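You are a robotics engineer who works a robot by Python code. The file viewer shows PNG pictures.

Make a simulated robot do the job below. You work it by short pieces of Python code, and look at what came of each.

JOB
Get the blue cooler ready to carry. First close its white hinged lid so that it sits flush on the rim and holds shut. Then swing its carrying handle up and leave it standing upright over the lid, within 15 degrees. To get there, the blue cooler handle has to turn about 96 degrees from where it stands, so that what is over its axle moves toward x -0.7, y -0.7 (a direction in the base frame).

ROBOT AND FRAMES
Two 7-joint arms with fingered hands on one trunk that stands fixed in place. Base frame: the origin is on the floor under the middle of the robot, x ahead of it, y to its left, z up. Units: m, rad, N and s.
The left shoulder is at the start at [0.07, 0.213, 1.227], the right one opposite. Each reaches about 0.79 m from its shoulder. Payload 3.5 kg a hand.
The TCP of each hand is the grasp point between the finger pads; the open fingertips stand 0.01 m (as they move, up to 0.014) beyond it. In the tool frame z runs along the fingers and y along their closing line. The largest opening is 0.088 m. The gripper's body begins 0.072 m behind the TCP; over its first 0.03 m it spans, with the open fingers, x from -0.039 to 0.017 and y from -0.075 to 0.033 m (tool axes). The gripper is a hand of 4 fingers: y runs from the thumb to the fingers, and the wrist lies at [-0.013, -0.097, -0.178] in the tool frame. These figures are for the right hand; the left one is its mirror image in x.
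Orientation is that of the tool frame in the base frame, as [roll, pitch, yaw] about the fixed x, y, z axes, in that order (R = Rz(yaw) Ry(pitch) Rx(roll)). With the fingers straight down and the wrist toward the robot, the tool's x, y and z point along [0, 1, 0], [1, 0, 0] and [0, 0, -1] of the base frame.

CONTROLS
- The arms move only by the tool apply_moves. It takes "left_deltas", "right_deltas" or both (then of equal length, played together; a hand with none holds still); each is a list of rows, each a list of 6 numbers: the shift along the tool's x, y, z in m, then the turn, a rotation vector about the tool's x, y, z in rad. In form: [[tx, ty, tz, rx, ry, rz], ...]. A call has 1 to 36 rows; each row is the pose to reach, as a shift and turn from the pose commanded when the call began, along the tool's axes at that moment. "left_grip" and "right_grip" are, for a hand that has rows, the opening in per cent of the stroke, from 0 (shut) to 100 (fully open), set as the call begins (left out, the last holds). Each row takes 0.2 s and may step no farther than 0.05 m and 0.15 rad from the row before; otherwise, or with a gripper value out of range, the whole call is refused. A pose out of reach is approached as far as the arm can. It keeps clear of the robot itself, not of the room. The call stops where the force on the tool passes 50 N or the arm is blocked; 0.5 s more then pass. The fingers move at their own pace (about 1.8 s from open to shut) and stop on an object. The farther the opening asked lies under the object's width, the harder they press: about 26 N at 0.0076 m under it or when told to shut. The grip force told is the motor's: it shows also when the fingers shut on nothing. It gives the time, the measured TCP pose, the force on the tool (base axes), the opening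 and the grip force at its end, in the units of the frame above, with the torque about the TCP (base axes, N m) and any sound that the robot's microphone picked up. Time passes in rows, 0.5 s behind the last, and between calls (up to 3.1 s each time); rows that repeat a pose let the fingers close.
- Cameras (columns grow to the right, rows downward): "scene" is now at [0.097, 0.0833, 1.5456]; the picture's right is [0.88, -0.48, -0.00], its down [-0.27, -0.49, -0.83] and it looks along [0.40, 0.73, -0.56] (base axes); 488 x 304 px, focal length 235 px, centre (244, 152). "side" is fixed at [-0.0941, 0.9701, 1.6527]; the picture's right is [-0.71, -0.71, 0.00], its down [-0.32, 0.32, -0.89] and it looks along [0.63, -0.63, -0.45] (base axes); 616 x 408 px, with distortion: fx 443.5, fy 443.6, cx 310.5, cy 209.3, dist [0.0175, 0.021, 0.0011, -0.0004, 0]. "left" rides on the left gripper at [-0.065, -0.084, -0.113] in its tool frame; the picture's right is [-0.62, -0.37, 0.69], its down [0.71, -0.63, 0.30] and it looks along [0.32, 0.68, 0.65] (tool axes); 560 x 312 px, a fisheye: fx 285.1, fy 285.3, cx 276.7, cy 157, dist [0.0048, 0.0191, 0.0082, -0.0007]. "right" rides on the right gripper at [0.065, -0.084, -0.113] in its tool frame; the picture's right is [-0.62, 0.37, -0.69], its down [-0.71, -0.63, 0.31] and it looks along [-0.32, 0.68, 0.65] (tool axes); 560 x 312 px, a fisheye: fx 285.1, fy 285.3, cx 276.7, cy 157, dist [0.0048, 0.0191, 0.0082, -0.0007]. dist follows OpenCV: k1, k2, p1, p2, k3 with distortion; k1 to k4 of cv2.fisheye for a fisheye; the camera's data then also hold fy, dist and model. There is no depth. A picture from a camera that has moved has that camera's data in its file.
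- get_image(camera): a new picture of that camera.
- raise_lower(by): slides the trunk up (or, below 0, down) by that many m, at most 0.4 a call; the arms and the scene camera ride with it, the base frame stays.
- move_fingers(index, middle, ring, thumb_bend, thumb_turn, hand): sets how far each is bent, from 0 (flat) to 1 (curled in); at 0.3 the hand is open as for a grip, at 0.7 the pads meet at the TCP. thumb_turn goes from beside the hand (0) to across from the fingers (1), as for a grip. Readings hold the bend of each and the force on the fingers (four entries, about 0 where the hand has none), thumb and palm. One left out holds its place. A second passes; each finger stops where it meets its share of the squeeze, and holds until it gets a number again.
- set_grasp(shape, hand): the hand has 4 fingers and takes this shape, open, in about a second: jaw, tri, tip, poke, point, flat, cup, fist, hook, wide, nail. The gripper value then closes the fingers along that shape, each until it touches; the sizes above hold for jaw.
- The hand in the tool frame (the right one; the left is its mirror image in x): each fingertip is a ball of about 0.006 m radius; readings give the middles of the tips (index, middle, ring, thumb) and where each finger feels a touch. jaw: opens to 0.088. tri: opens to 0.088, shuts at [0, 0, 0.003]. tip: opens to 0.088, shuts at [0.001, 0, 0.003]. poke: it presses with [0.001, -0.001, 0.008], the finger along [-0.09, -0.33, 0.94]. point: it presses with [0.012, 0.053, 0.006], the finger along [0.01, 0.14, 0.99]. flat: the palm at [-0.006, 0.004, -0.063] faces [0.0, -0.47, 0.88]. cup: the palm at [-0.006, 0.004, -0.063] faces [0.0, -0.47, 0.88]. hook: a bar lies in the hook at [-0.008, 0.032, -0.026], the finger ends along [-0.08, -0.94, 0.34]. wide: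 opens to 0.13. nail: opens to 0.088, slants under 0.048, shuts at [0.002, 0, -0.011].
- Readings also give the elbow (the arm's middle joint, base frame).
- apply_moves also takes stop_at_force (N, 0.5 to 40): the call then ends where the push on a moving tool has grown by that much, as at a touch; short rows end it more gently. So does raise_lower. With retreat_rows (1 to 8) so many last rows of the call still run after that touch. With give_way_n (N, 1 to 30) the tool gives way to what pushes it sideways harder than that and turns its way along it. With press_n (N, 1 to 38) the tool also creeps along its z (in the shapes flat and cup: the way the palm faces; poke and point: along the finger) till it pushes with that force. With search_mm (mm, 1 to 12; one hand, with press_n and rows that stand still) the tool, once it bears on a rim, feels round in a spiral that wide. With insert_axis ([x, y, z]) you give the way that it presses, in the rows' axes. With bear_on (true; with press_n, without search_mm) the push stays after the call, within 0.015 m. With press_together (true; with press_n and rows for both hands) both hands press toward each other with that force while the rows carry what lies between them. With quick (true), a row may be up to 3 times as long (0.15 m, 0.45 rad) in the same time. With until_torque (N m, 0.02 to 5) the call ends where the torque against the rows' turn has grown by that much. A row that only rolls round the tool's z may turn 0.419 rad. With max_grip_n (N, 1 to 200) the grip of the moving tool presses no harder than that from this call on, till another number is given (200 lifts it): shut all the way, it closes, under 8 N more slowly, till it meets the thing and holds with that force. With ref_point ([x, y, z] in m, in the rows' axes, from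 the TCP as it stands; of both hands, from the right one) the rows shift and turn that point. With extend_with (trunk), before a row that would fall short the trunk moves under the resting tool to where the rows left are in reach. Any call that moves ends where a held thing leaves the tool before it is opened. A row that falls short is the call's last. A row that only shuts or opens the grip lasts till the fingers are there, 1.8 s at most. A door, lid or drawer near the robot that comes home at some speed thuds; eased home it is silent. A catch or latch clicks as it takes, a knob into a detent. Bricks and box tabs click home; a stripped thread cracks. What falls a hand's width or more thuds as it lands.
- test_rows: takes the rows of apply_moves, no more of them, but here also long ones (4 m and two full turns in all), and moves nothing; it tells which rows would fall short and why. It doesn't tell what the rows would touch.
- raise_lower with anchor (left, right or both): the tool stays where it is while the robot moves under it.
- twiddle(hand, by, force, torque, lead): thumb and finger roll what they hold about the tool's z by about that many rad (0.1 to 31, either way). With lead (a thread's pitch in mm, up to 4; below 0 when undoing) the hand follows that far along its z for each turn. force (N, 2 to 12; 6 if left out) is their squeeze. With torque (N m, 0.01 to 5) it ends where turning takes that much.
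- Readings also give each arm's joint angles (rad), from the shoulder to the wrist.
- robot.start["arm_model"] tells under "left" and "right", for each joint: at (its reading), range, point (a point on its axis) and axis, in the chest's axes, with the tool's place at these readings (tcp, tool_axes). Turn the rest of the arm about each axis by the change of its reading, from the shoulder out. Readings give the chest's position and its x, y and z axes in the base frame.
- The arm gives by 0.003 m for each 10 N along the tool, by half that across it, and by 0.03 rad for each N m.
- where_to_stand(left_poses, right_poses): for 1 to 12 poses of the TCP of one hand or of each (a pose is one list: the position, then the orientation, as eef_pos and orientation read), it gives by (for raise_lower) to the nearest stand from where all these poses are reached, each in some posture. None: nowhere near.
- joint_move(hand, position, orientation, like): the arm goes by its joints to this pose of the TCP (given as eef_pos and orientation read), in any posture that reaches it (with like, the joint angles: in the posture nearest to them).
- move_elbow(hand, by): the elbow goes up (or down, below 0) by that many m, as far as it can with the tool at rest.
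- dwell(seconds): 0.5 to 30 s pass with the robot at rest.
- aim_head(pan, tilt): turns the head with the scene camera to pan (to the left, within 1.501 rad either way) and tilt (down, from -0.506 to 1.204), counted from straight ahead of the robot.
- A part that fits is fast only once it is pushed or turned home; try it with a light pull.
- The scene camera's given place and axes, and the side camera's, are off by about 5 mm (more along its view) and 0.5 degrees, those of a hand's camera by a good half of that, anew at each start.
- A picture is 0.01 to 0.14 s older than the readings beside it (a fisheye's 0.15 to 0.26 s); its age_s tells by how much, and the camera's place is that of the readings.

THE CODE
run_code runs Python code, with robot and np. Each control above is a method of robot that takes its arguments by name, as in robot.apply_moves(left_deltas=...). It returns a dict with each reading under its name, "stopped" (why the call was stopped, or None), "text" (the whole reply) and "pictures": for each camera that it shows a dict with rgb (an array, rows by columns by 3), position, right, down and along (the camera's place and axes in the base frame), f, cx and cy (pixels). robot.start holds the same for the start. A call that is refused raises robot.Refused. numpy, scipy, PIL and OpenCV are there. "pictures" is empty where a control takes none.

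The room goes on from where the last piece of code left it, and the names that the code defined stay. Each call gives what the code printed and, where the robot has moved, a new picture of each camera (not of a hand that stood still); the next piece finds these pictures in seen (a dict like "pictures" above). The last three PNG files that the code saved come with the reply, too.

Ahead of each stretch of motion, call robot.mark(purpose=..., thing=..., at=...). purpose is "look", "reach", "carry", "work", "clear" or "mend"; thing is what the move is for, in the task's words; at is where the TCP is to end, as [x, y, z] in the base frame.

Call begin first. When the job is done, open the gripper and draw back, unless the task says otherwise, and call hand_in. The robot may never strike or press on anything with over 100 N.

Request:
begin()

```text
The code runs in /workdir/runs/start0.
time_s: 0.0
left_eef_pos: [0.3793, 0.4166, 1.5505]
left_orientation: [-3.141, 0.001, 1.571]
left_contact_force: [-0.3, -0.4, -0.1]
left_ft_torque: [0.03, -0.01, -0.03]
left_width: 0.0876
left_grip_force: 0.0
left_shape: jaw
left_bend: [0.3, 0.3, 0.3, 0.3, 0.97]
left_finger forces: [0.0, 0.1, 0.0, 0.0, 0.0, 0.1]
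left_fingertips: [[-0.0058, 0.0486, 0.0021], [0.0095, 0.0498, 0.0024], [0.0234, 0.0499, -0.0002], [0.0008, -0.0501, 0.0018]]
left_joint angles: [2.892, 0.419, -0.106, 0.262, -0.463, -1.962, 0.035]
left_elbow: [0.1635, 0.3332, 1.4793]
right_eef_pos: [0.4032, 0.0581, 1.4891]
right_orientation: [-3.139, 0.001, 1.572]
right_contact_force: [0.6, -0.3, 1.2]
right_ft_torque: [0.02, 0.0, 0.0]
right_width: 0.0874
right_grip_force: 0.0
right_shape: jaw
right_bend: [0.3, 0.3, 0.3, 0.3, 0.97]
right_finger forces: [0.1, 0.1, 0.1, 0.0, 0.0, 0.0]
right_fingertips: [[0.0048, 0.0486, 0.0016], [-0.0082, 0.05, 0.0026], [-0.023, 0.0492, -0.0001], [-0.0001, -0.0495, 0.001]]
right_joint angles: [2.936, -0.302, 0.335, 0.62, -0.782, -1.658, 1.223]
right_elbow: [0.154, -0.1167, 1.4924]
trunk travel left (down, up): [-0.79, 0.05]
chest position: [0.0018, 0.0016, 1.2265]
chest axes: [[1.0, 0.0004, -0.002], [-0.0004, 1.0, -0.0017], [0.002, 0.0017, 1.0]]
head pan, tilt: [1.072, 0.586]
at 0 s; pictures: scene, right, left, side
```

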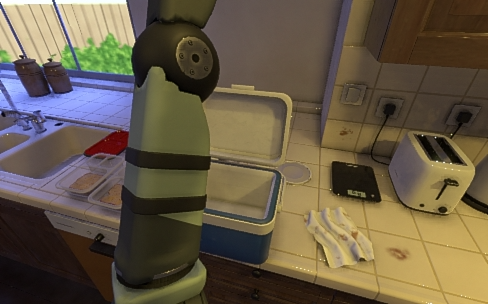

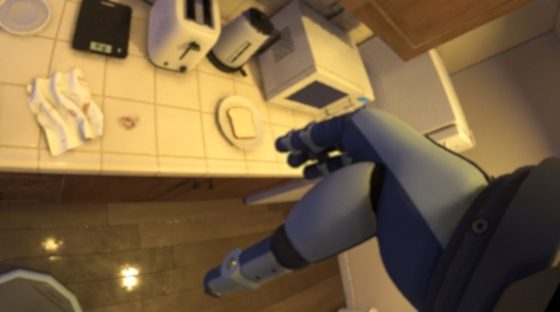

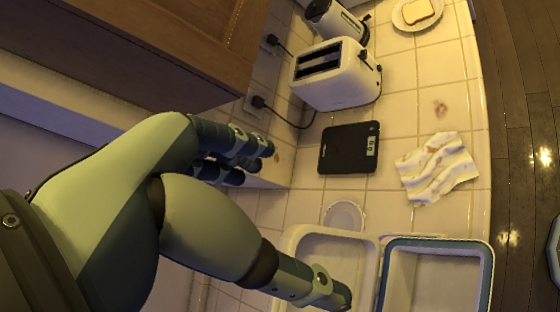

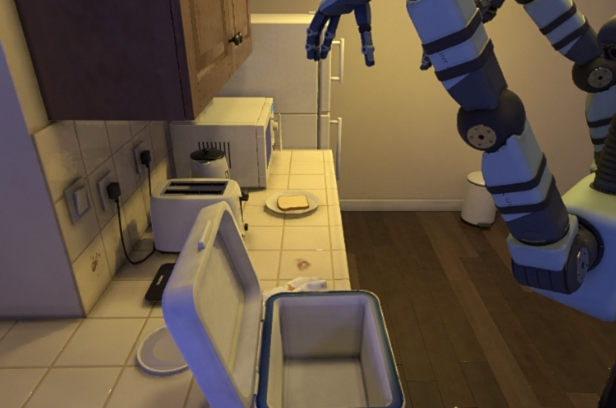

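```python
from PIL import Image
import json
S=robot.start
print(S.keys())
for k,p in S['pictures'].items():
    print(k,{a:(b if a!='rgb' else b.shape) for a,b in p.items()})
print(S['arm_model'])
def up(p,name,s=3,box=None):
    im=Image.fromarray(p['rgb'])
    if box: im=im.crop(box)
    im=im.resize((int(im.width*s),int(im.height*s)),Image.BICUBIC); im.save(name)
up(S['pictures']['scene'],'a.png',3)
up(S['pictures']['side'],'b.png',2.5)
up(S['pictures']['left'],'c.png',2.5)
```

```text
dict_keys(['stopped', 'text', 'time_s', 'left_eef_pos', 'left_orientation', 'left_contact_force', 'left_ft_torque', 'left_width', 'left_grip_force', 'left_shape', 'left_bend', 'left_finger forces', 'left_fingertips', 'left_joint angles', 'left_elbow', 'right_eef_pos', 'right_orientation', 'right_contact_force', 'right_ft_torque', 'right_width', 'right_grip_force', 'right_shape', 'right_bend', 'right_finger forces', 'right_fingertips', 'right_joint angles', 'right_elbow', 'trunk travel left (down, up)', 'chest position', 'chest axes', 'head pan, tilt', 'pictures', 'arm_model'])
scene {'position': array([0.097 , 0.0833, 1.5456]), 'right': array([ 0.8781, -0.4785, -0.0009]), 'down': array([-0.2667, -0.4878, -0.8312]), 'along': array([ 0.3973,  0.7301, -0.556 ]), 'f': 234.9, 'cx': 244.0, 'cy': 152.0, 'age_s': 0.036, 'rgb': (304, 488, 3)}
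right {'position': array([0.3187, 0.1239, 1.6033]), 'right': array([ 0.3691, -0.6189,  0.6933]), 'down': array([-0.6304, -0.7148, -0.3026]), 'along': array([ 0.6829, -0.3254, -0.654 ]), 'f': 285.1, 'cx': 276.7, 'cy': 157.0, 'fy': 285.3, 'dist': array([ 0.0048,  0.0191,  0.0082, -0.0007]), 'model': 'fisheye', 'age_s': 0.253, 'rgb': (312, 560, 3)}
left {'position': array([0.2942, 0.3514, 1.6645]), 'right': array([-0.3687, -0.6194, -0.6932]), 'down': array([-0.631 ,  0.7143, -0.3026]), 'along': array([ 0.6825,  0.3258, -0.6542]), 'f': 285.1, 'cx': 276.7, 'cy': 157.0, 'fy': 285.3, 'dist': array([ 0.0048,  0.0191,  0.0082, -0.0007]), 'model': 'fisheye', 'age_s': 0.216, 'rgb': (312, 560, 3)}
side {'position': array([-0.0941,  0.9701,  1.6527]), 'right': array([-0.7056, -0.7086,  0.    ]), 'down': array([-0.3202,  0.3189, -0.8921]), 'along': array([ 0.6321, -0.6294, -0.4519]), 'f': 443.5, 'cx': 310.5, 'cy': 209.3, 'fy': 443.6, 'dist': array([ 0.0175,  0.021 ,  0.0011, -0.0004,  0.    ]), 'model': 'radial', 'age_s': 0.099, 'rgb': (408, 616, 3)}
{'left': {'at': [2.89184, 0.41836, -0.10559, 0.2625, -0.46338, -1.96227, 0.03421], 'range': [[-1.15192, 2.96706], [-0.40143, 2.56563], [-2.56563, 2.56563], [0.03491, 2.51327], [-1.46608, 1.46608], [-2.00713, 2.00713], [-3.00197, 3.00197]], 'point': [[0.0676, 0.1433, 0.0005], [0.0676, 0.2108, 0.0007], [0.0874, 0.2466, 0.0791], [0.1612, 0.333, 0.254], [0.2391, 0.4255, 0.442], [0.2756, 0.423, 0.5044], [0.3088, 0.4232, 0.4606]], 'axis': [[0.0, -1.0, -0.0017], [-0.9695, -0.0004, 0.2452], [-0.224, -0.4048, -0.8866], [-0.2013, 0.9093, -0.3643], [-0.8628, 0.0115, 0.5054], [-0.0272, -0.9993, -0.0237], [-0.6049, -0.0024, 0.7963]], 'slides': [False, False, False, False, False, False, False], 'tcp': [0.3731, 0.411, 0.3269], 'tool_axes': [[-0.0001, 1.0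, 0.003], [1.0, 0.0001, 0.0039], [0.0039, 0.003, -1.0]]}, 'right': {'at': [2.93617, -0.30124, 0.33441, 0.61872, -0.78278, -1.65859, 1.22313], 'range': [[-1.15192, 2.96706], [-0.40143, 2.56563], [-2.56563, 2.56563], [0.03491, 2.51327], [-1.46608, 1.46608], [-2.00713, 2.00713], [-3.00197, 3.00197]], 'point': [[0.0676, -0.1475, 0.0], [0.0676, -0.215, -0.0001], [0.0846, -0.1889, 0.0828], [0.1507, -0.1189, 0.2678], [0.2838, -0.0277, 0.4224], [0.2995, 0.04, 0.4425], [0.3327, 0.0401, 0.3987]], 'axis': [[0.0, -1.0, -0.0017], [0.9794, 0.0004, -0.202], [0.1929, 0.2951, 0.9358], [-0.3781, 0.9024, -0.2066], [0.6256, 0.0846, -0.7755], [0.7493, -0.3418, 0.5672], [0.6042, 0.0023, -0.7968]], 'slides': [False, False, False, False, False, False, False], 'tcp': [0.3969, 0.0531, 0.265], 'tool_axes': [[-0.0005, 1.0, 0.0025], [1.0, 0.0005, 0.003], [0.003, 0.0025, -1.0]]}}
at 0 s; pictures: a.png, b.png, c.png
```

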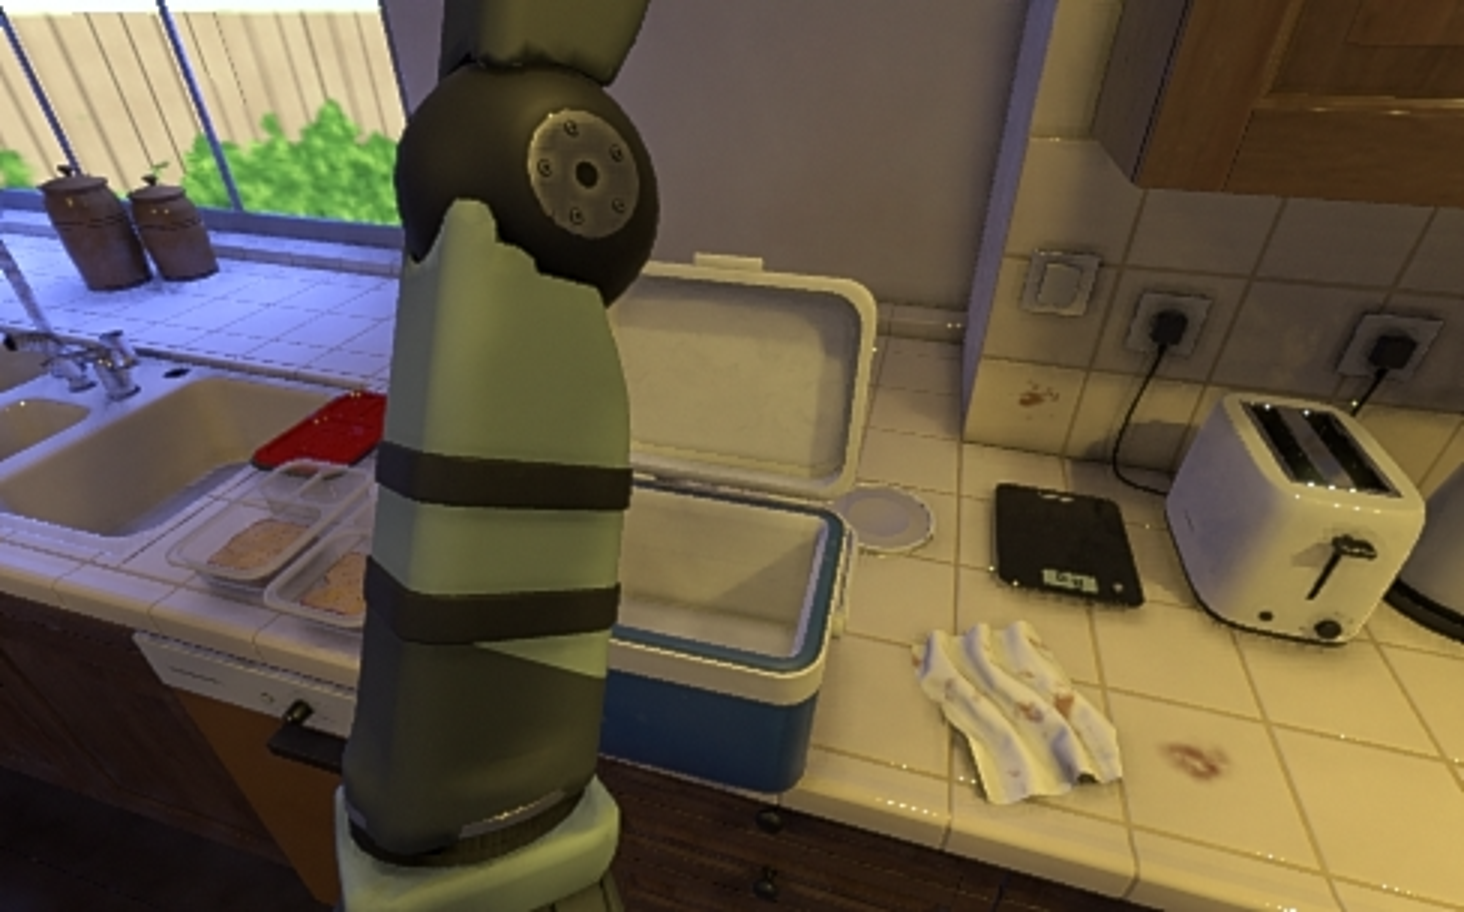

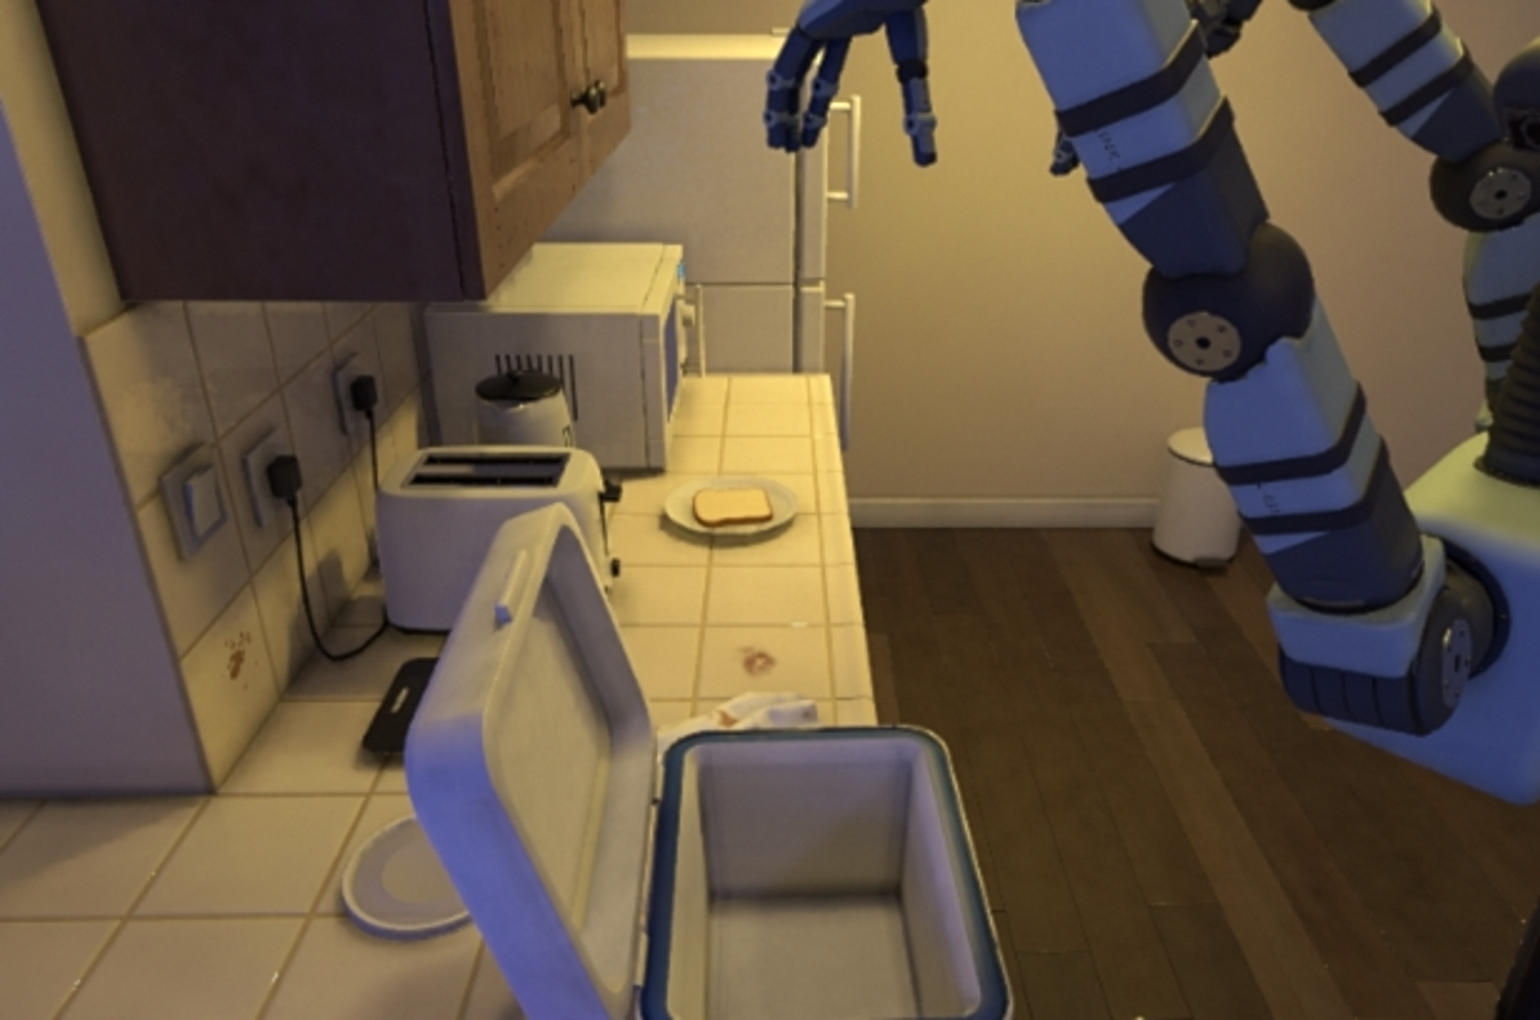

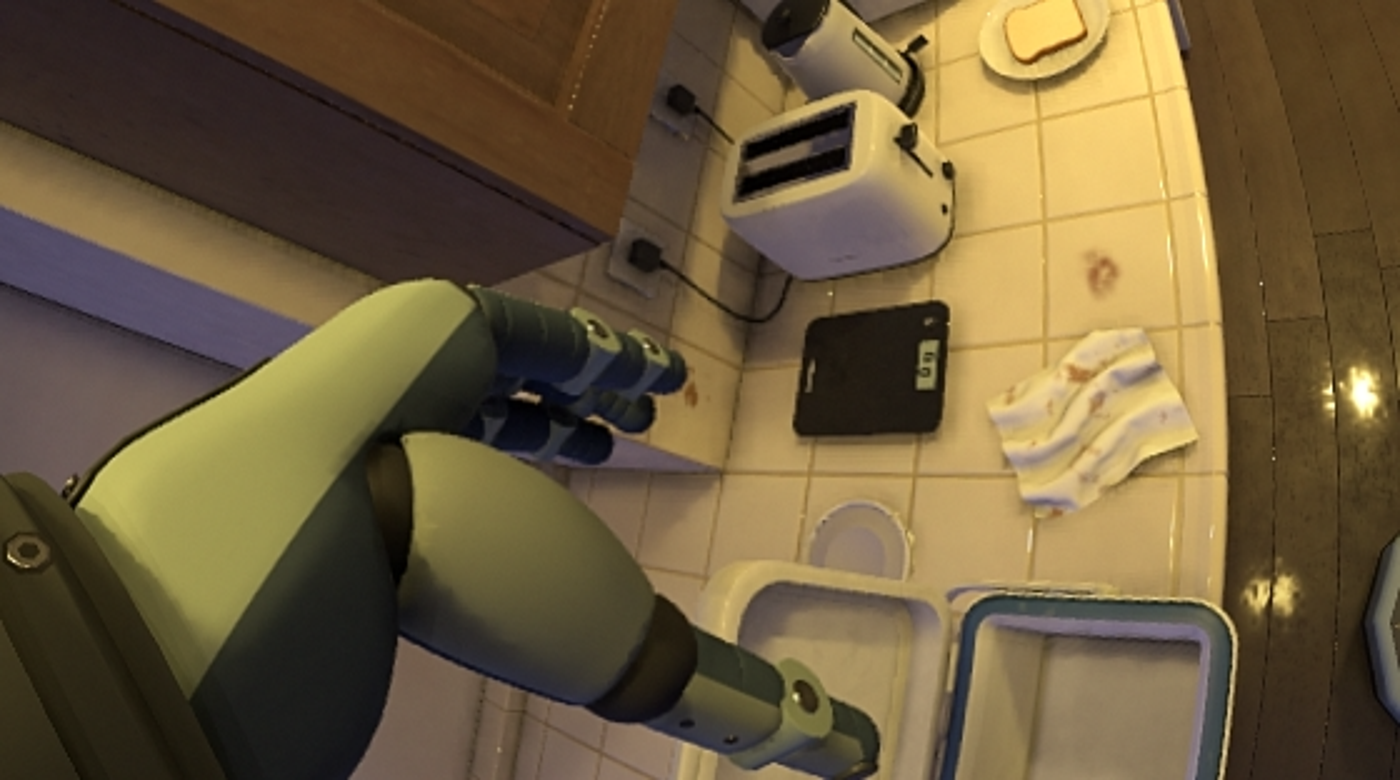

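```python
import cv2
from scipy.spatial.transform import Rotation as Rot
from scipy.optimize import least_squares
from PIL import ImageDraw
def KD(p):
    K=np.array([[p['f'],0,p['cx']],[0,p.get('fy',p['f']),p['cy']],[0,0,1.]])
    return K,np.array(p.get('dist',np.zeros(5)),float)
def Rc(p):
    R=np.array([p['right'],p['down'],p['along']]).T
    U,_,Vt=np.linalg.svd(R); return U@Vt
def ray(p,u,v):
    K,D=KD(p); pt=np.array([[[u,v]]],float)
    if p.get('model')=='fisheye': n=cv2.fisheye.undistortPoints(pt,K,D)[0,0]
    else: n=cv2.undistortPoints(pt,K,D)[0,0]
    d=Rc(p)@np.array([n[0],n[1],1]); return np.array(p['position']),d/np.linalg.norm(d)
def proj(p,X):
    X=np.atleast_2d(np.array(X,float)); c=(X-p['position'])@Rc(p); K,D=KD(p)
    if p.get('model')=='fisheye':
        r=np.hypot(c[:,0],c[:,1]); th=np.arctan2(r,c[:,2]); td=th*(1+D[0]*th**2+D[1]*th**4+D[2]*th**6+D[3]*th**8)
        return np.c_[K[0,0]*td*c[:,0]/r+K[0,2],K[1,1]*td*c[:,1]/r+K[1,2]]
    return cv2.projectPoints(c.reshape(-1,1,3),np.zeros(3),np.zeros(3),K,D)[0][:,0]
def tri(obs):
    A=np.zeros((3,3));b=np.zeros(3)
    for p,u,v in obs:
        o,d=ray(p,u,v);M=np.eye(3)-np.outer(d,d);A+=M;b+=M@o
    X=np.linalg.solve(A,b)
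    return X,[np.round(proj(p,X)[0]-[u,v],1) for p,u,v in obs]
def onz(p,u,v,z):
    o,d=ray(p,u,v); return o+d*(z-o[2])/d[2]
def zoom(p,name,box,s=8,pts=None,lines=None,gamma=1.0,grid=True):
    rgb=(255*(p['rgb']/255.)**gamma).astype(np.uint8)
    im=Image.fromarray(rgb).crop(box); im=im.resize((int(im.width*s),int(im.height*s)),Image.BICUBIC)
    d=ImageDraw.Draw(im)
    T=lambda q:((q[0]+.5-box[0])*s,(q[1]+.5-box[1])*s)
    if grid:
        for x in range((box[0]+9)//10*10,box[2],10):
            d.line([T((x,box[1])),T((x,box[1]+1))],fill=(0,255,0)); d.text((T((x,0))[0]-8,14),str(x),fill=(0,255,0))
        for y in range((box[1]+9)//10*10,box[3],10):
            d.line([T((box[0],y)),T((box[0]+1,y))],fill=(0,255,0)); d.text((14,T((0,y))[1]-5),str(y),fill=(0,255,0))
    if pts is not None:
        for q in proj(p,pts):
            x,y=T(q); d.ellipse([x-3,y-3,x+3,y+3],outline=(255,0,0))
    if lines is not None:
        for i,L in enumerate(lines):
            d.line([T(q) for q in proj(p,L)],fill=[(255,0,0),(0,255,0),(0,255,255),(255,0,255),(255,255,0)][i%5],width=1)
    im.save(name)
P0=S['pictures']
zoom(P0['scene'],'a.png',(195,75,325,275),6,gamma=.7)
zoom(P0['side'],'b.png',(150,190,420,408),5,gamma=.7)
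zoom(P0['left'],'c.png',(260,200,510,312),6,gamma=.7)
```

```text
at 0 s; pictures: a.png, b.png, c.png
```

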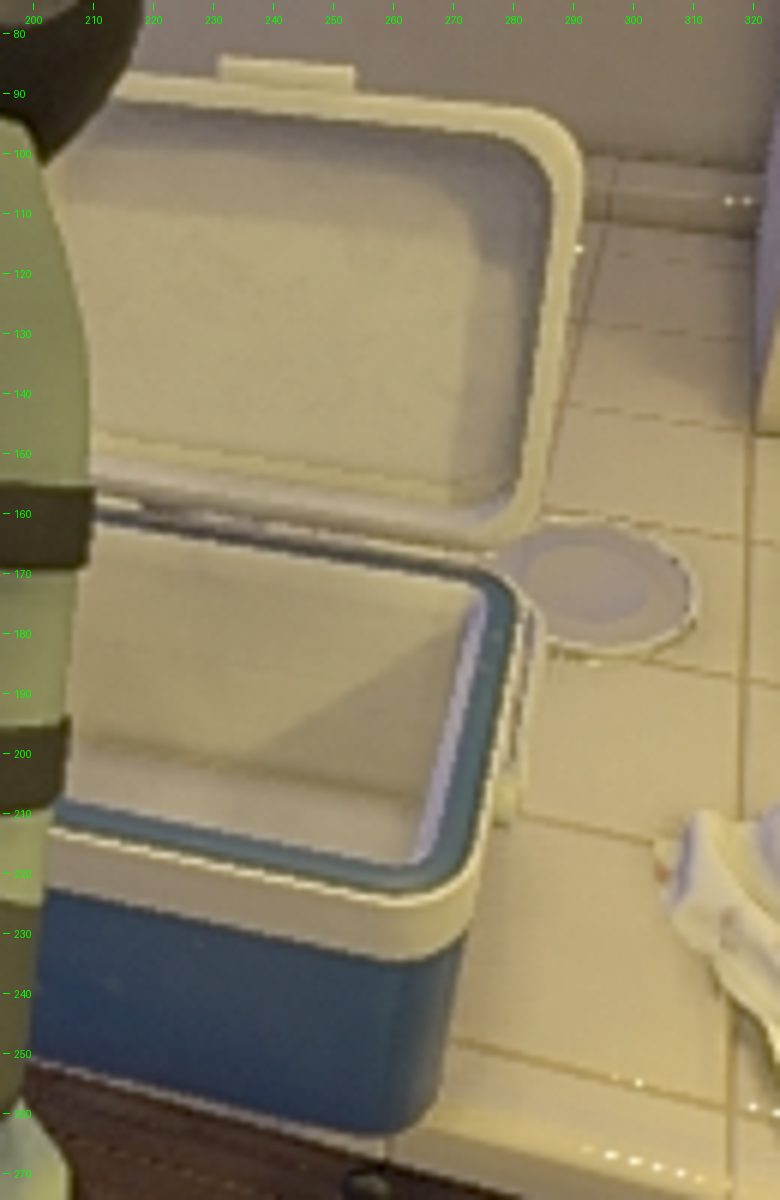

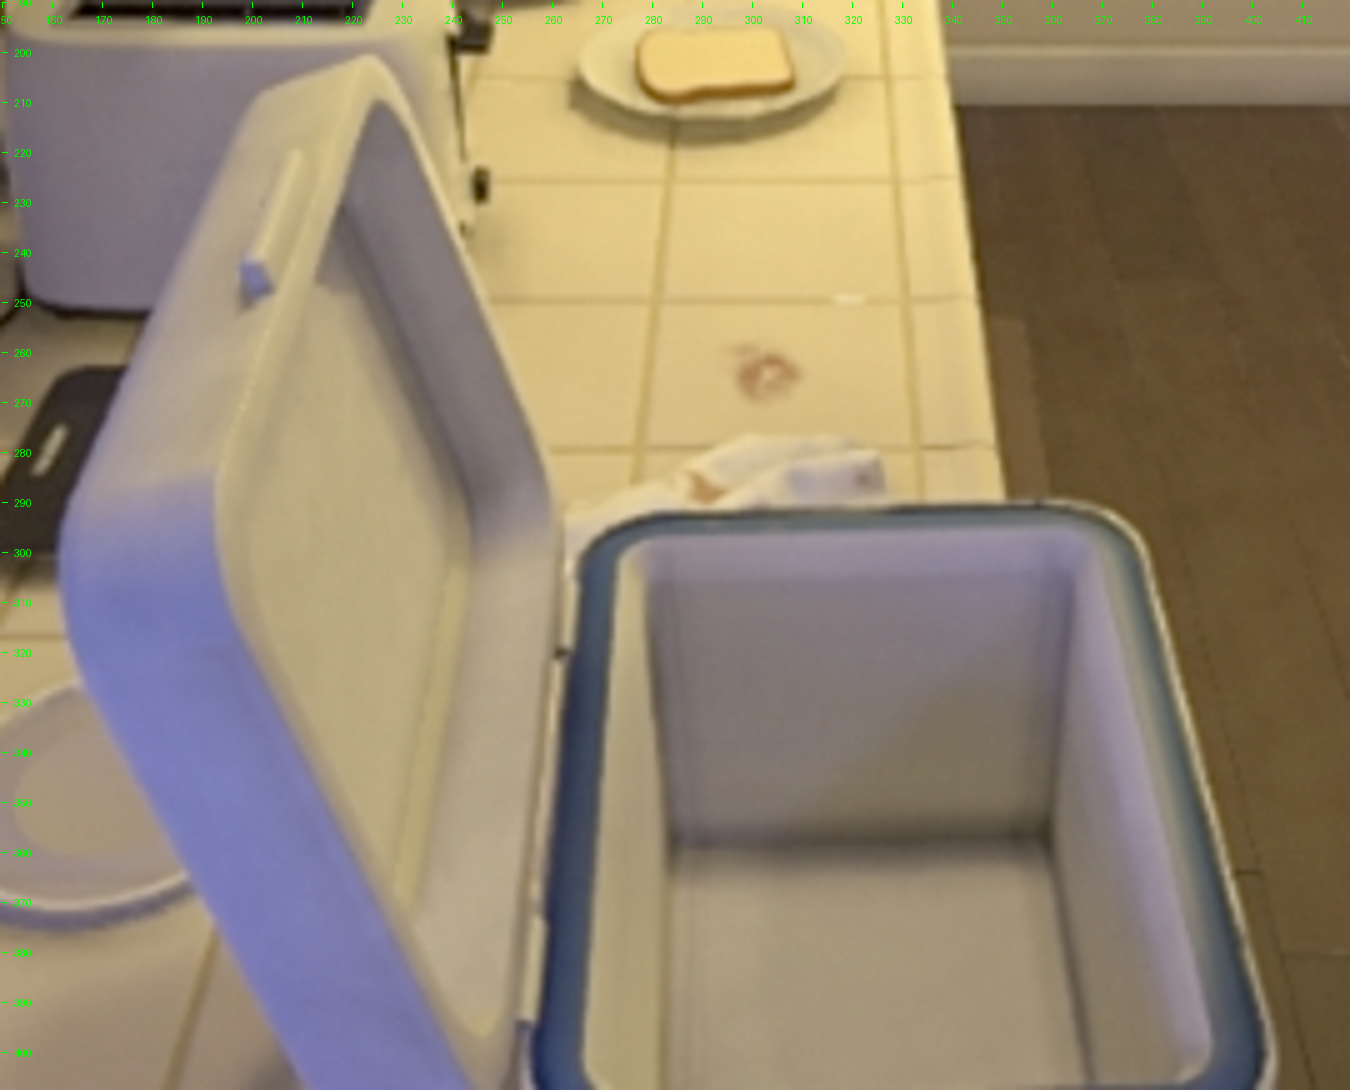

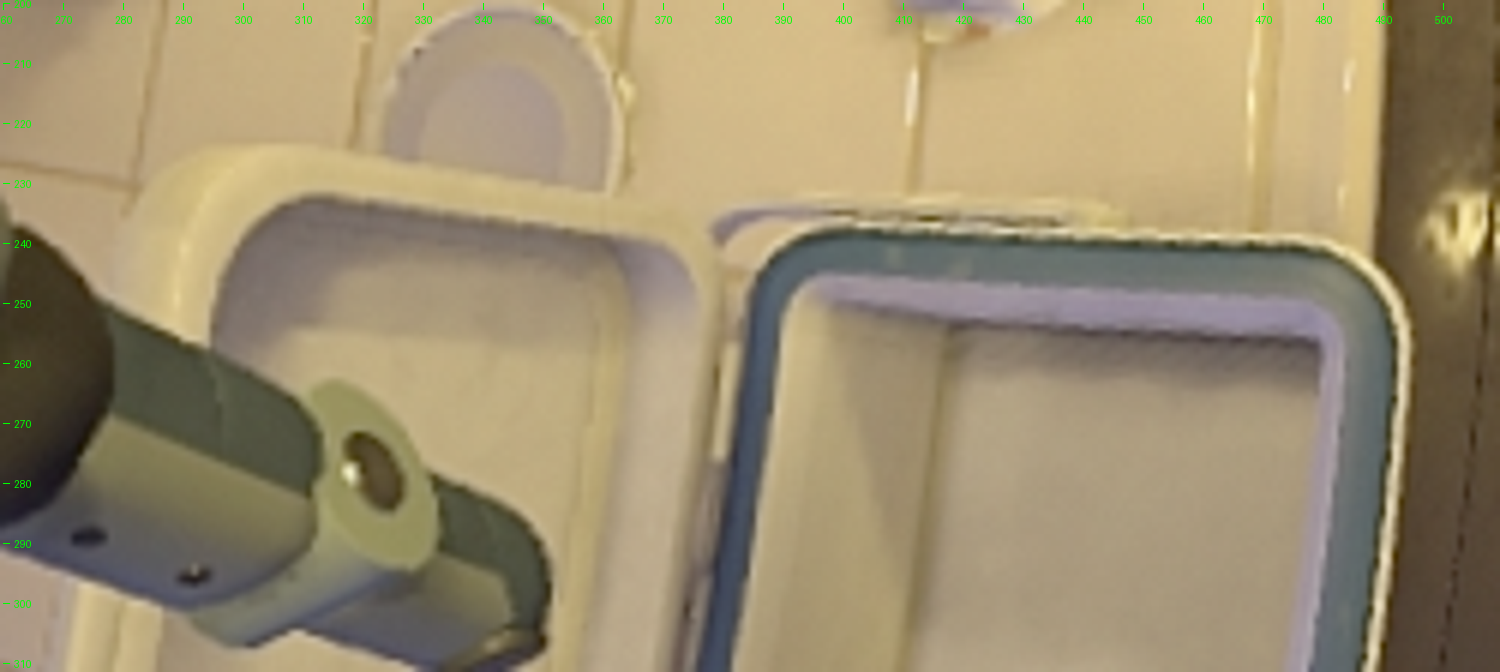

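```python
np.set_printoptions(precision=4,suppress=True,linewidth=150)
sc,sd,lf=P0['scene'],P0['side'],P0['left']
for n,o in dict(tabR=[(sc,253.5,85.5),(sd,208.5,219.5)],tabL=[(sc,231,84),(sd,200.5,242)],
  inRF=[(sc,264.5,218),(sd,367,296),(lf,481.5,251)],inRB=[(sc,274.5,172.5),(sd,275,298.5),(lf,392.5,247)],
  stain=[(sc,398,253),(sd,303,264.5),(lf,440.5,109)],
  piv=[(sc,279,208),(lf,441,235)],
  lidcorner=[(sc,287.5,95),(sd,224,201),(lf,293,229)]).items():
    print(n,tri(o))
```

```text
tabR (array([0.4413, 0.6572, 1.3299]), [array([ 0.2, -0.4]), array([0.3, 0.8])])
tabL (array([0.3917, 0.7025, 1.3296]), [array([ 0.3, -0.6]), array([0.5, 1.1])])
inRF (array([0.3269, 0.3863, 1.101 ]), [array([3.6, 1.3]), array([ 2.2, -0.6]), array([-2.9,  4.9])])
inRB (array([0.4504, 0.52  , 1.0983]), [array([3.3, 0.9]), array([2.5, 0.2]), array([-3.1,  4.6])])
stain (array([0.6883, 0.215 , 0.9232]), [array([4.4, 1.5]), array([ 1.7, -0.7]), array([-2.3,  4.6])])
piv (array([0.4044, 0.4266, 1.0611]), [array([3.8, 0. ]), array([0.4, 5. ])])
lidcorner (array([0.5158, 0.577 , 1.3108]), [array([3.6, 0.8]), array([ 0.9, -0.5]), array([-1.9,  6.2])])
at 0 s; pictures: none, as the robot has not moved
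```

```python
U=np.array([1,-1,0])/2**.5; V=np.array([1,1,0])/2**.5; Z=np.array([0,0,1.])
def rect(p,z,u0=-.5,u1=.9,v0=.4,v1=1.2,res=.002):
    uu,vv=np.meshgrid(np.arange(u0,u1,res),np.arange(v1,v0,-res))
    X=uu[...,None]*U+vv[...,None]*V+z*Z
    q=proj(p,X.reshape(-1,3)).reshape(*uu.shape,2).astype(np.float32)
    return cv2.remap(p['rgb'],q[...,0],q[...,1],cv2.INTER_CUBIC)
ims=[rect(P0[k],.92) for k in ['scene','side','left','right']]
Image.fromarray(np.vstack([np.hstack(ims[:2]),np.hstack(ims[2:])])).save('a.png')
zoom(sd,'b.png',(290,0,450,90),8,pts=[np.array(S['left_eef_pos'])+Rot.from_euler('xyz',S['left_orientation']).apply(t) for t in S['left_fingertips']]+[np.array(S['right_eef_pos'])+Rot.from_euler('xyz',S['right_orientation']).apply(t) for t in S['right_fingertips']],gamma=.6)
zoom(lf,'c.png',(180,100,400,312),5,pts=[np.array(S['left_eef_pos'])+Rot.from_euler('xyz',S['left_orientation']).apply(t) for t in S['left_fingertips']],gamma=.6)
```

```text
at 0 s; pictures: a.png, b.png, c.png
```

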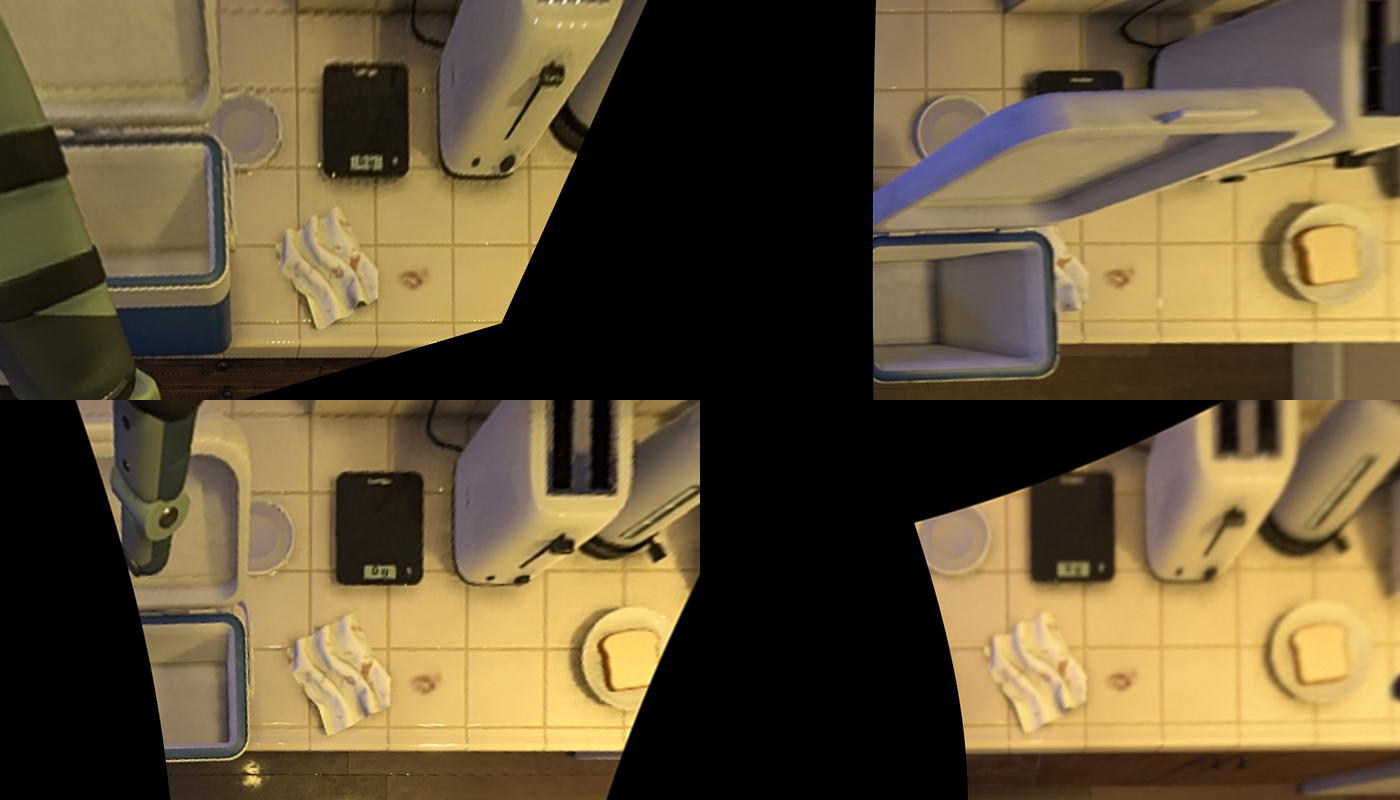

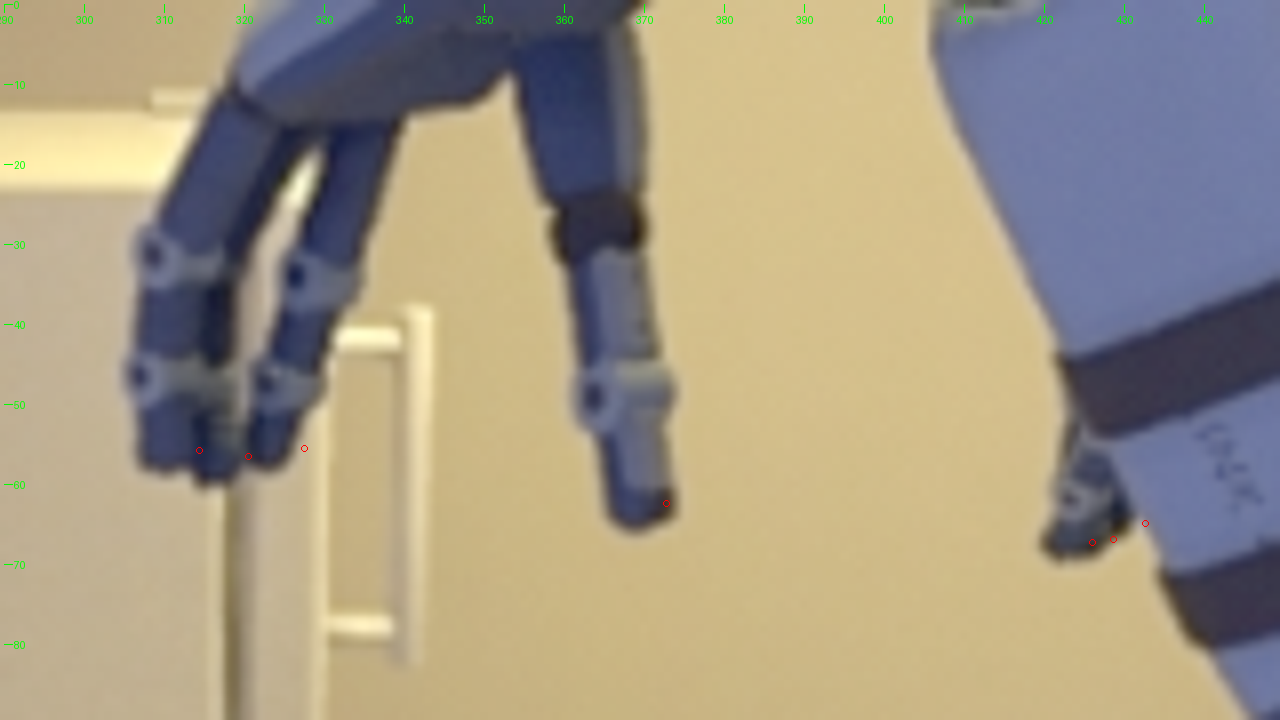

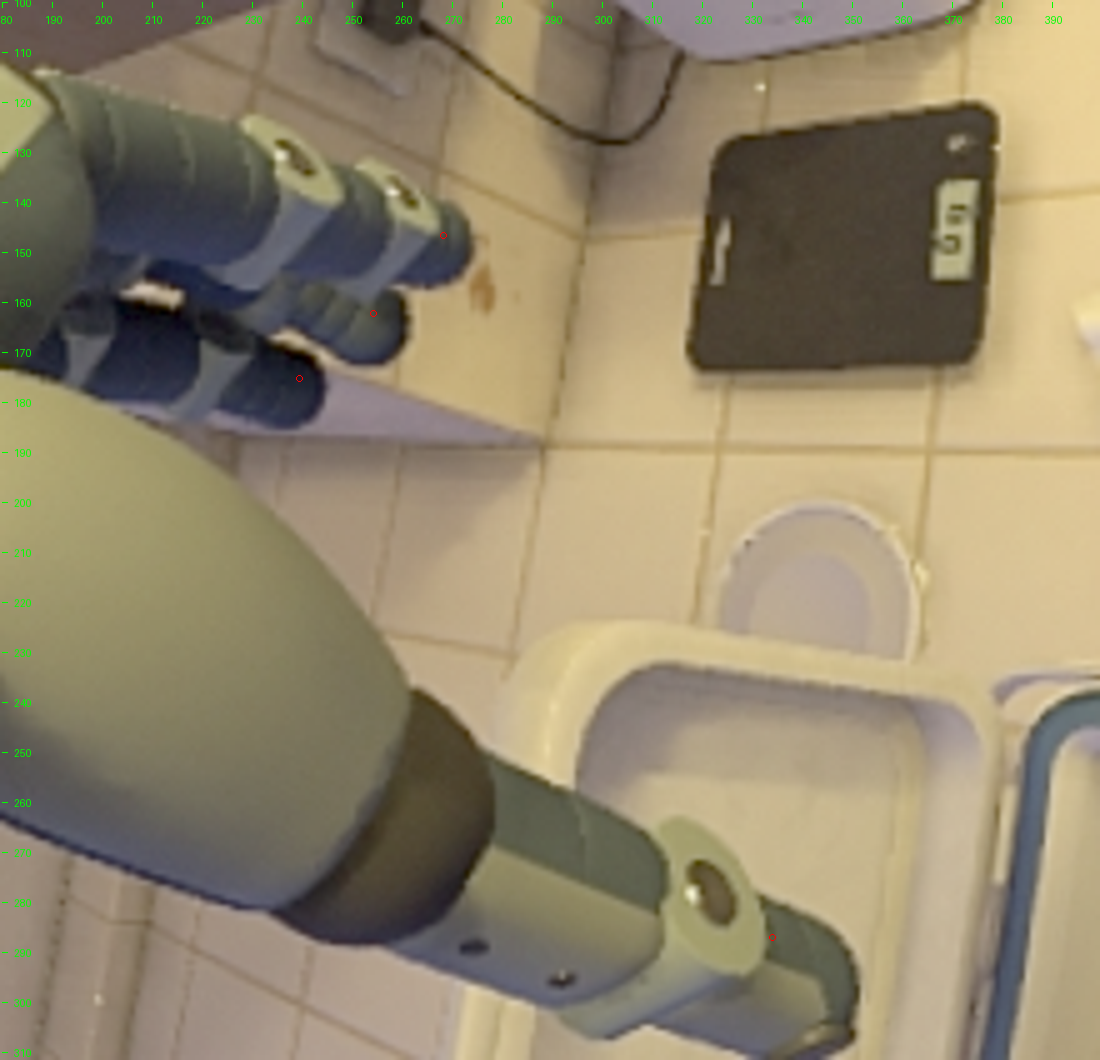

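```python
def rectim(p,z,u0,u1,v0,v1,res):
    im=Image.fromarray(rect(p,z,u0,u1,v0,v1,res)); return im
# template-based crossing finder
def cross(p,u,v,z=.92,w=.03):
    res=.001
    im=rect(p,z,u-w,u+w,v-w,v+w,res).astype(float)
    g=im[...,2]+im[...,1]
    from scipy.ndimage import gaussian_filter1d as gf
    out=[]
    for ax in (0,1):
        pr=np.median(g,axis=ax); d=gf(pr,1.5)-gf(pr,7); d[:8]=0; d[-8:]=0
        i=int(np.argmin(d)); a,b,c=d[i-1:i+2]; out.append((i+.5*(a-c)/(a-2*b+c+1e-9),b))
    uu=u-w+out[0][0]*res; vv=v+w-out[1][0]*res
    return proj(p,uu*U+vv*V+z*Z)[0],uu,vv,out[0][1],out[1][1]
g={'scene':[(0,0),(0,1),(1,2),(2,2),(1,3),(2,3),(3,1),(0,3),(0,-1)],
   'side':[(-1,0),(-1,-1),(-2,0),(-2,-1),(-2,1),(1,2),(2,2),(3,2),(1,3),(2,3),(3,3),(4,3),(0,-1)],
   'left':[(0,0),(0,1),(1,2),(2,2),(3,2),(3,1),(1,3),(2,3),(3,3),(0,-1)],
   'right':[(2,2),(3,2),(3,1),(1,2),(2,3),(3,3),(1,3),(0,1),(4,3),(0,0)]}
org={'scene':(.1,1.022),'side':(.112,1.02),'left':(.122,1.012),'right':(.112,1.012)}
OB={}
for k in g:
    for (i,j) in g[k]:
        r=cross(P0[k],org[k][0]+i*.154,org[k][1]-j*.154)
        print(k,i,j,np.round(r[0],1),np.round(r[1:],3)); OB[(k,i,j)]=r
```

```text
scene 0 0 [319.1 164.6] [  0.093   1.021 -40.216 -19.638]
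scene 0 1 [318.5 187.8] [  0.095   0.865 -34.245 -27.364]
scene 1 2 [367.2 228.7] [  0.251   0.71  -30.24  -30.578]
scene 2 2 [421.7 240.4] [  0.405   0.71  -31.533 -32.676]
scene 1 3 [375.6 274.6] [  0.252   0.555 -30.774 -28.406]
scene 2 3 [441.7 291.3] [  0.406   0.556 -30.37  -34.921]
scene 3 1 [457.7 213.7] [  0.557   0.865 -32.635 -26.765]
scene 0 3 [316.1 259.6] [  0.097   0.555 -34.93  -34.204]
scene 0 -1 [320.  146.4] [  0.093   1.178 -27.451 -21.976]
side -1 0 [123.7 365.7] [ -0.049   1.022 -24.777 -27.348]
side -1 -1 [ 50.1 366.8] [ -0.05    1.176 -22.362 -24.71 ]
Traceback (most recent call last):
  File "code5", line 24, in <module>
    r=cross(P0[k],org[k][0]+i*.154,org[k][1]-j*.154)
  File "code5", line 13, in cross
    i=int(np.argmin(d)); a,b,c=d[i-1:i+2]; out.append((i+.5*(a-c)/(a-2*b+c+1e-9),b))
                         ^^^^^
ValueError: not enough values to unpack (expected 3, got 0)
at 0 s; pictures: none, as the robot has not moved
```

```python
OB={}
for k in g:
    for (i,j) in g[k]:
        try: r=cross(P0[k],org[k][0]+i*.154,org[k][1]-j*.154)
        except Exception: continue
        print(k,i,j,np.round(r[0],1),np.round(r[1:],3)); OB[(k,i,j)]=r
```

```text
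scene 0 0 [319.1 164.6] [  0.093   1.021 -40.216 -19.638]
scene 0 1 [318.5 187.8] [  0.095   0.865 -34.245 -27.364]
scene 1 2 [367.2 228.7] [  0.251   0.71  -30.24  -30.578]
scene 2 2 [421.7 240.4] [  0.405   0.71  -31.533 -32.676]
scene 1 3 [375.6 274.6] [  0.252   0.555 -30.774 -28.406]
scene 2 3 [441.7 291.3] [  0.406   0.556 -30.37  -34.921]
scene 3 1 [457.7 213.7] [  0.557   0.865 -32.635 -26.765]
scene 0 3 [316.1 259.6] [  0.097   0.555 -34.93  -34.204]
scene 0 -1 [320.  146.4] [  0.093   1.178 -27.451 -21.976]
side -1 0 [123.7 365.7] [ -0.049   1.022 -24.777 -27.348]
side -1 -1 [ 50.1 366.8] [ -0.05    1.176 -22.362 -24.71 ]
side 1 2 [277.3 279.3] [  0.263   0.714 -24.19  -27.079]
side 2 2 [280.8 249.8] [  0.416   0.714 -16.055 -27.225]
side 3 2 [283.4 225.9] [  0.569   0.715 -13.737 -26.919]
side 1 3 [333.  278.9] [  0.264   0.559 -18.231 -24.639]
side 2 3 [330.7 249.7] [  0.417   0.559 -12.093 -27.809]
side 3 3 [328.7 225.8] [  0.569   0.56  -14.079 -34.164]
side 4 3 [327.  205.1] [  0.729   0.561 -18.238 -32.775]
side 0 -1 [ 85.4 317.1] [  0.107   1.174 -26.096 -16.7  ]
left 0 0 [323.5 189.2] [  0.12    1.015 -31.774 -29.098]
left 0 1 [365.5 189.8] [  0.119   0.859 -39.85  -37.671]
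left 1 2 [417.6 135.6] [  0.275   0.703 -32.273 -35.28 ]
left 2 2 [417.3  88. ] [  0.432   0.703 -31.115 -34.097]
left 3 2 [415.1  47.8] [  0.589   0.703 -33.625 -37.886]
left 3 1 [374.5  58.1] [  0.59    0.858 -20.567 -23.082]
left 1 3 [471.3 130.4] [  0.275   0.546 -30.723 -29.039]
left 2 3 [466.6  79.7] [  0.432   0.546 -28.165 -35.427]
left 3 3 [460.2  37.4] [  0.589   0.546 -37.097 -46.865]
left 0 -1 [288.8 188.6] [  0.119   1.172 -32.144 -23.4  ]
right 2 2 [154.7 103.5] [  0.421   0.707 -17.185 -16.268]
right 3 2 [200.3 110.9] [  0.575   0.708 -15.686 -16.597]
right 3 1 [196.8  69.8] [  0.574   0.863 -12.274  -6.778]
right 1 2 [102.8  95.6] [  0.268   0.706 -20.161 -18.402]
right 2 3 [157.  154.9] [  0.423   0.554 -14.728 -17.89 ]
right 3 3 [205.4 157.7] [  0.577   0.556 -14.485 -23.517]
right 1 3 [101.  151.6] [  0.27    0.552 -17.183 -17.819]
right 0 1 [55.1 38.9] [  0.113   0.858 -23.8   -20.019]
right 4 3 [245.4 160. ] [  0.731   0.557  -8.809 -15.946]
right 0 0 [64.2 -1.7] [  0.105   1.015 -36.197 -67.859]
at 0 s; pictures: none, as the robot has not moved
```

```python
def adj(p,x):
    q=dict(p); R=Rc(p); R2=R@Rot.from_rotvec(x[3:]).as_matrix()
    q['position']=np.array(p['position'])+R@x[:3]; q['right'],q['down'],q['along']=R2.T; return q
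names=['scene','side','left','right']
tips=lambda r,h:np.array(r[h+'_eef_pos'])+Rot.from_euler('xyz',r[h+'_orientation']).apply(r[h+'_fingertips'])
tl=tips(S,'left'); print(proj(sd,tl))
known=[('side',tl[2],(310,55)),('side',tl[1],(316.5,56.7)),('side',tl[0],(323,55)),('side',tl[3],(369.3,62))]
tr=tips(S,'right'); print(proj(sd,tr)); known.append(('side',tr[2],(422.7,66.6)))
free=[[('scene',253.5,85.5),('side',208.5,219.5)],[('scene',231,84),('side',200.5,242)],
 [('scene',264.5,218),('side',367,296),('left',481.5,251)],[('scene',274.5,172.5),('side',275,298.5),('left',392.5,247)]]
bad={('right',0,0),('side',4,3),('right',3,1)}
def res(x):
    C={n:adj(P0[n],x[6*i:6*i+6]) for i,n in enumerate(names)}
    u0,v0,z,pt,yaw=x[24:29]; r=[]
    Ry=Rot.from_euler('z',yaw).as_matrix()
    for (k,i,j),o in OB.items():
        if (k,i,j) in bad: continue
        X=u0*U+v0*V+z*Z+Ry@(i*pt*U-j*pt*V); r+=list((proj(C[k],X)[0]-o[0])/.3)
    for k,X,q in known: r+=list((proj(C[k],X)[0]-q)/1.2)
    for m,o in enumerate(free):
        for k,u,v in o: r+=list((proj(C[k],x[29+3*m:32+3*m])[0]-[u,v])/.8)
    for i,n in enumerate(names):
        s=1 if i<2 else .6
        r+=list(x[6*i:6*i+3]/(np.array([.004,.004,.006])*s)); r+=list(x[6*i+3:6*i+6]/(.007*s))
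    return np.array(r)
x0=np.r_[np.zeros(24),.11,1.02,.92,.154,0,np.concatenate([tri([(P0[k],u,v) for k,u,v in o])[0] for o in free])]
sol=least_squares(res,x0,x_scale=.01); x=sol.x
print(sol.cost,len(sol.fun)); print(x[:24].reshape(4,6)); print(x[24:29]); print(x[29:].reshape(-1,3))
print(np.round(sol.fun,1))
cov=np.linalg.inv(sol.jac.T@sol.jac); print(np.sqrt(np.diag(cov))[24:])
CAL={n:x[6*i:6*i+6].copy() for i,n in enumerate(names)}
C0={n:adj(P0[n],CAL[n]) for n in names}
```

```text
[[327.5326  55.5312]
 [320.5336  56.6186]
 [314.4708  55.8061]
 [372.8307  62.4249]]
[[426.0977  67.2598]
 [428.6572  66.9519]
 [432.6545  64.9614]
 [468.3783  71.9411]]
42.637215821163494 126
[[ 0.0047  0.004  -0.0041 -0.0048  0.0117 -0.0008]
 [ 0.0036  0.0028 -0.0029  0.0026  0.0041  0.0033]
 [ 0.0005  0.0028  0.0053 -0.0049  0.0002  0.0026]
 [ 0.0014  0.0018 -0.0075 -0.0073  0.0021  0.0065]]
[ 0.1133  1.0177  0.9155  0.1558 -0.0007]
[[0.4489 0.6465 1.3238]
 [0.3997 0.6927 1.3229]
 [0.3284 0.3819 1.0956]
 [0.4531 0.5152 1.0936]]
[ 0.6  0.   0.2 -0.4  0.1 -0.1 -0.1 -0.2 -0.3  0.   0.1  0.3 -0.1  0.1  0.3 -0.1 -0.5  0.1  1.3 -1.2  1.5 -0.9  0.9  0.3  0.   0.1 -0.  -0.4  0.
  1.1 -0.2 -0.1 -0.1 -0.6 -3.8  2.   0.2 -0.1 -0.  -0.1  0.4  0.1 -0.2  0.1 -0.   0.3 -0.7  0.5 -0.5  0.3  0.  -0.   0.  -0.1  0.7 -0.7  0.5 -0.4
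  0.3 -0.5 -0.3  0.1  0.   0.5 -0.   0.5 -0.9 -0.1  0.3 -0.4  0.3  0.6 -0.1  0.8 -0.5  0.  -0.1  0.6 -1.3  0.3  4.5 -1.2 -0.1  0.2 -0.  -0.1  0.
 -0.   0.   0.  -0.   0.5 -1.  -0.5  0.6  0.5  0.3  0.2  0.3  0.1 -0.4  0.1  1.2  1.  -0.7 -0.7  1.7 -0.1  0.9  0.7 -0.5  0.4  0.6  0.5  0.2  1.2
  1.5 -1.2  0.   0.6  0.6  0.8 -2.1 -1.7  0.5  1.5]
[0.0027 0.0035 0.0041 0.0009 0.0024 0.0028 0.0024 0.0022 0.0027 0.0025 0.0022 0.0019 0.0019 0.0032 0.0023 0.002  0.0033]
at 0 s; pictures: none, as the robot has not moved
```

```python
uvz=lambda X:np.array([np.dot(X,U),np.dot(X,V),X[2]])
W=lambda u,v,z:u*U+v*V+z*Z
def rgrid(p,z,u0,u1,v0,v1,res):
    im=Image.fromarray(rect(p,z,u0,u1,v0,v1,res)); d=ImageDraw.Draw(im)
    for u in np.arange(np.ceil(u0/.02)*.02,u1,.02):
        xx=(u-u0)/res; d.line([xx,0,xx,8],fill=(0,255,0)); d.text((xx-12,10),'%.2f'%u,fill=(0,255,0))
    for v in np.arange(np.ceil(v0/.02)*.02,v1,.02):
        yy=(v1-v)/res; d.line([0,yy,8,yy],fill=(0,255,0)); d.text((10,yy-5),'%.2f'%v,fill=(0,255,0))
    return np.array(im)
Image.fromarray(np.vstack([rgrid(C0[k],1.095,-.36,.02,.46,.74,.0005) for k in ['scene','side','left']])).save('a.png')
for i in range(4): print(uvz(x[29+3*i:32+3*i]))
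X,e=tri([(C0['scene'],279,208),(C0['left'],441,235)]);print(uvz(X),e)
```

```text
[-0.1398  0.7746  1.3238]
[-0.2072  0.7724  1.3229]
[-0.0378  0.5023  1.0956]
[-0.044   0.6847  1.0936]
[-0.0109  0.596   1.0418] [array([0.5, 0. ]), array([0. , 0.7])]
at 0 s; pictures: a.png
```

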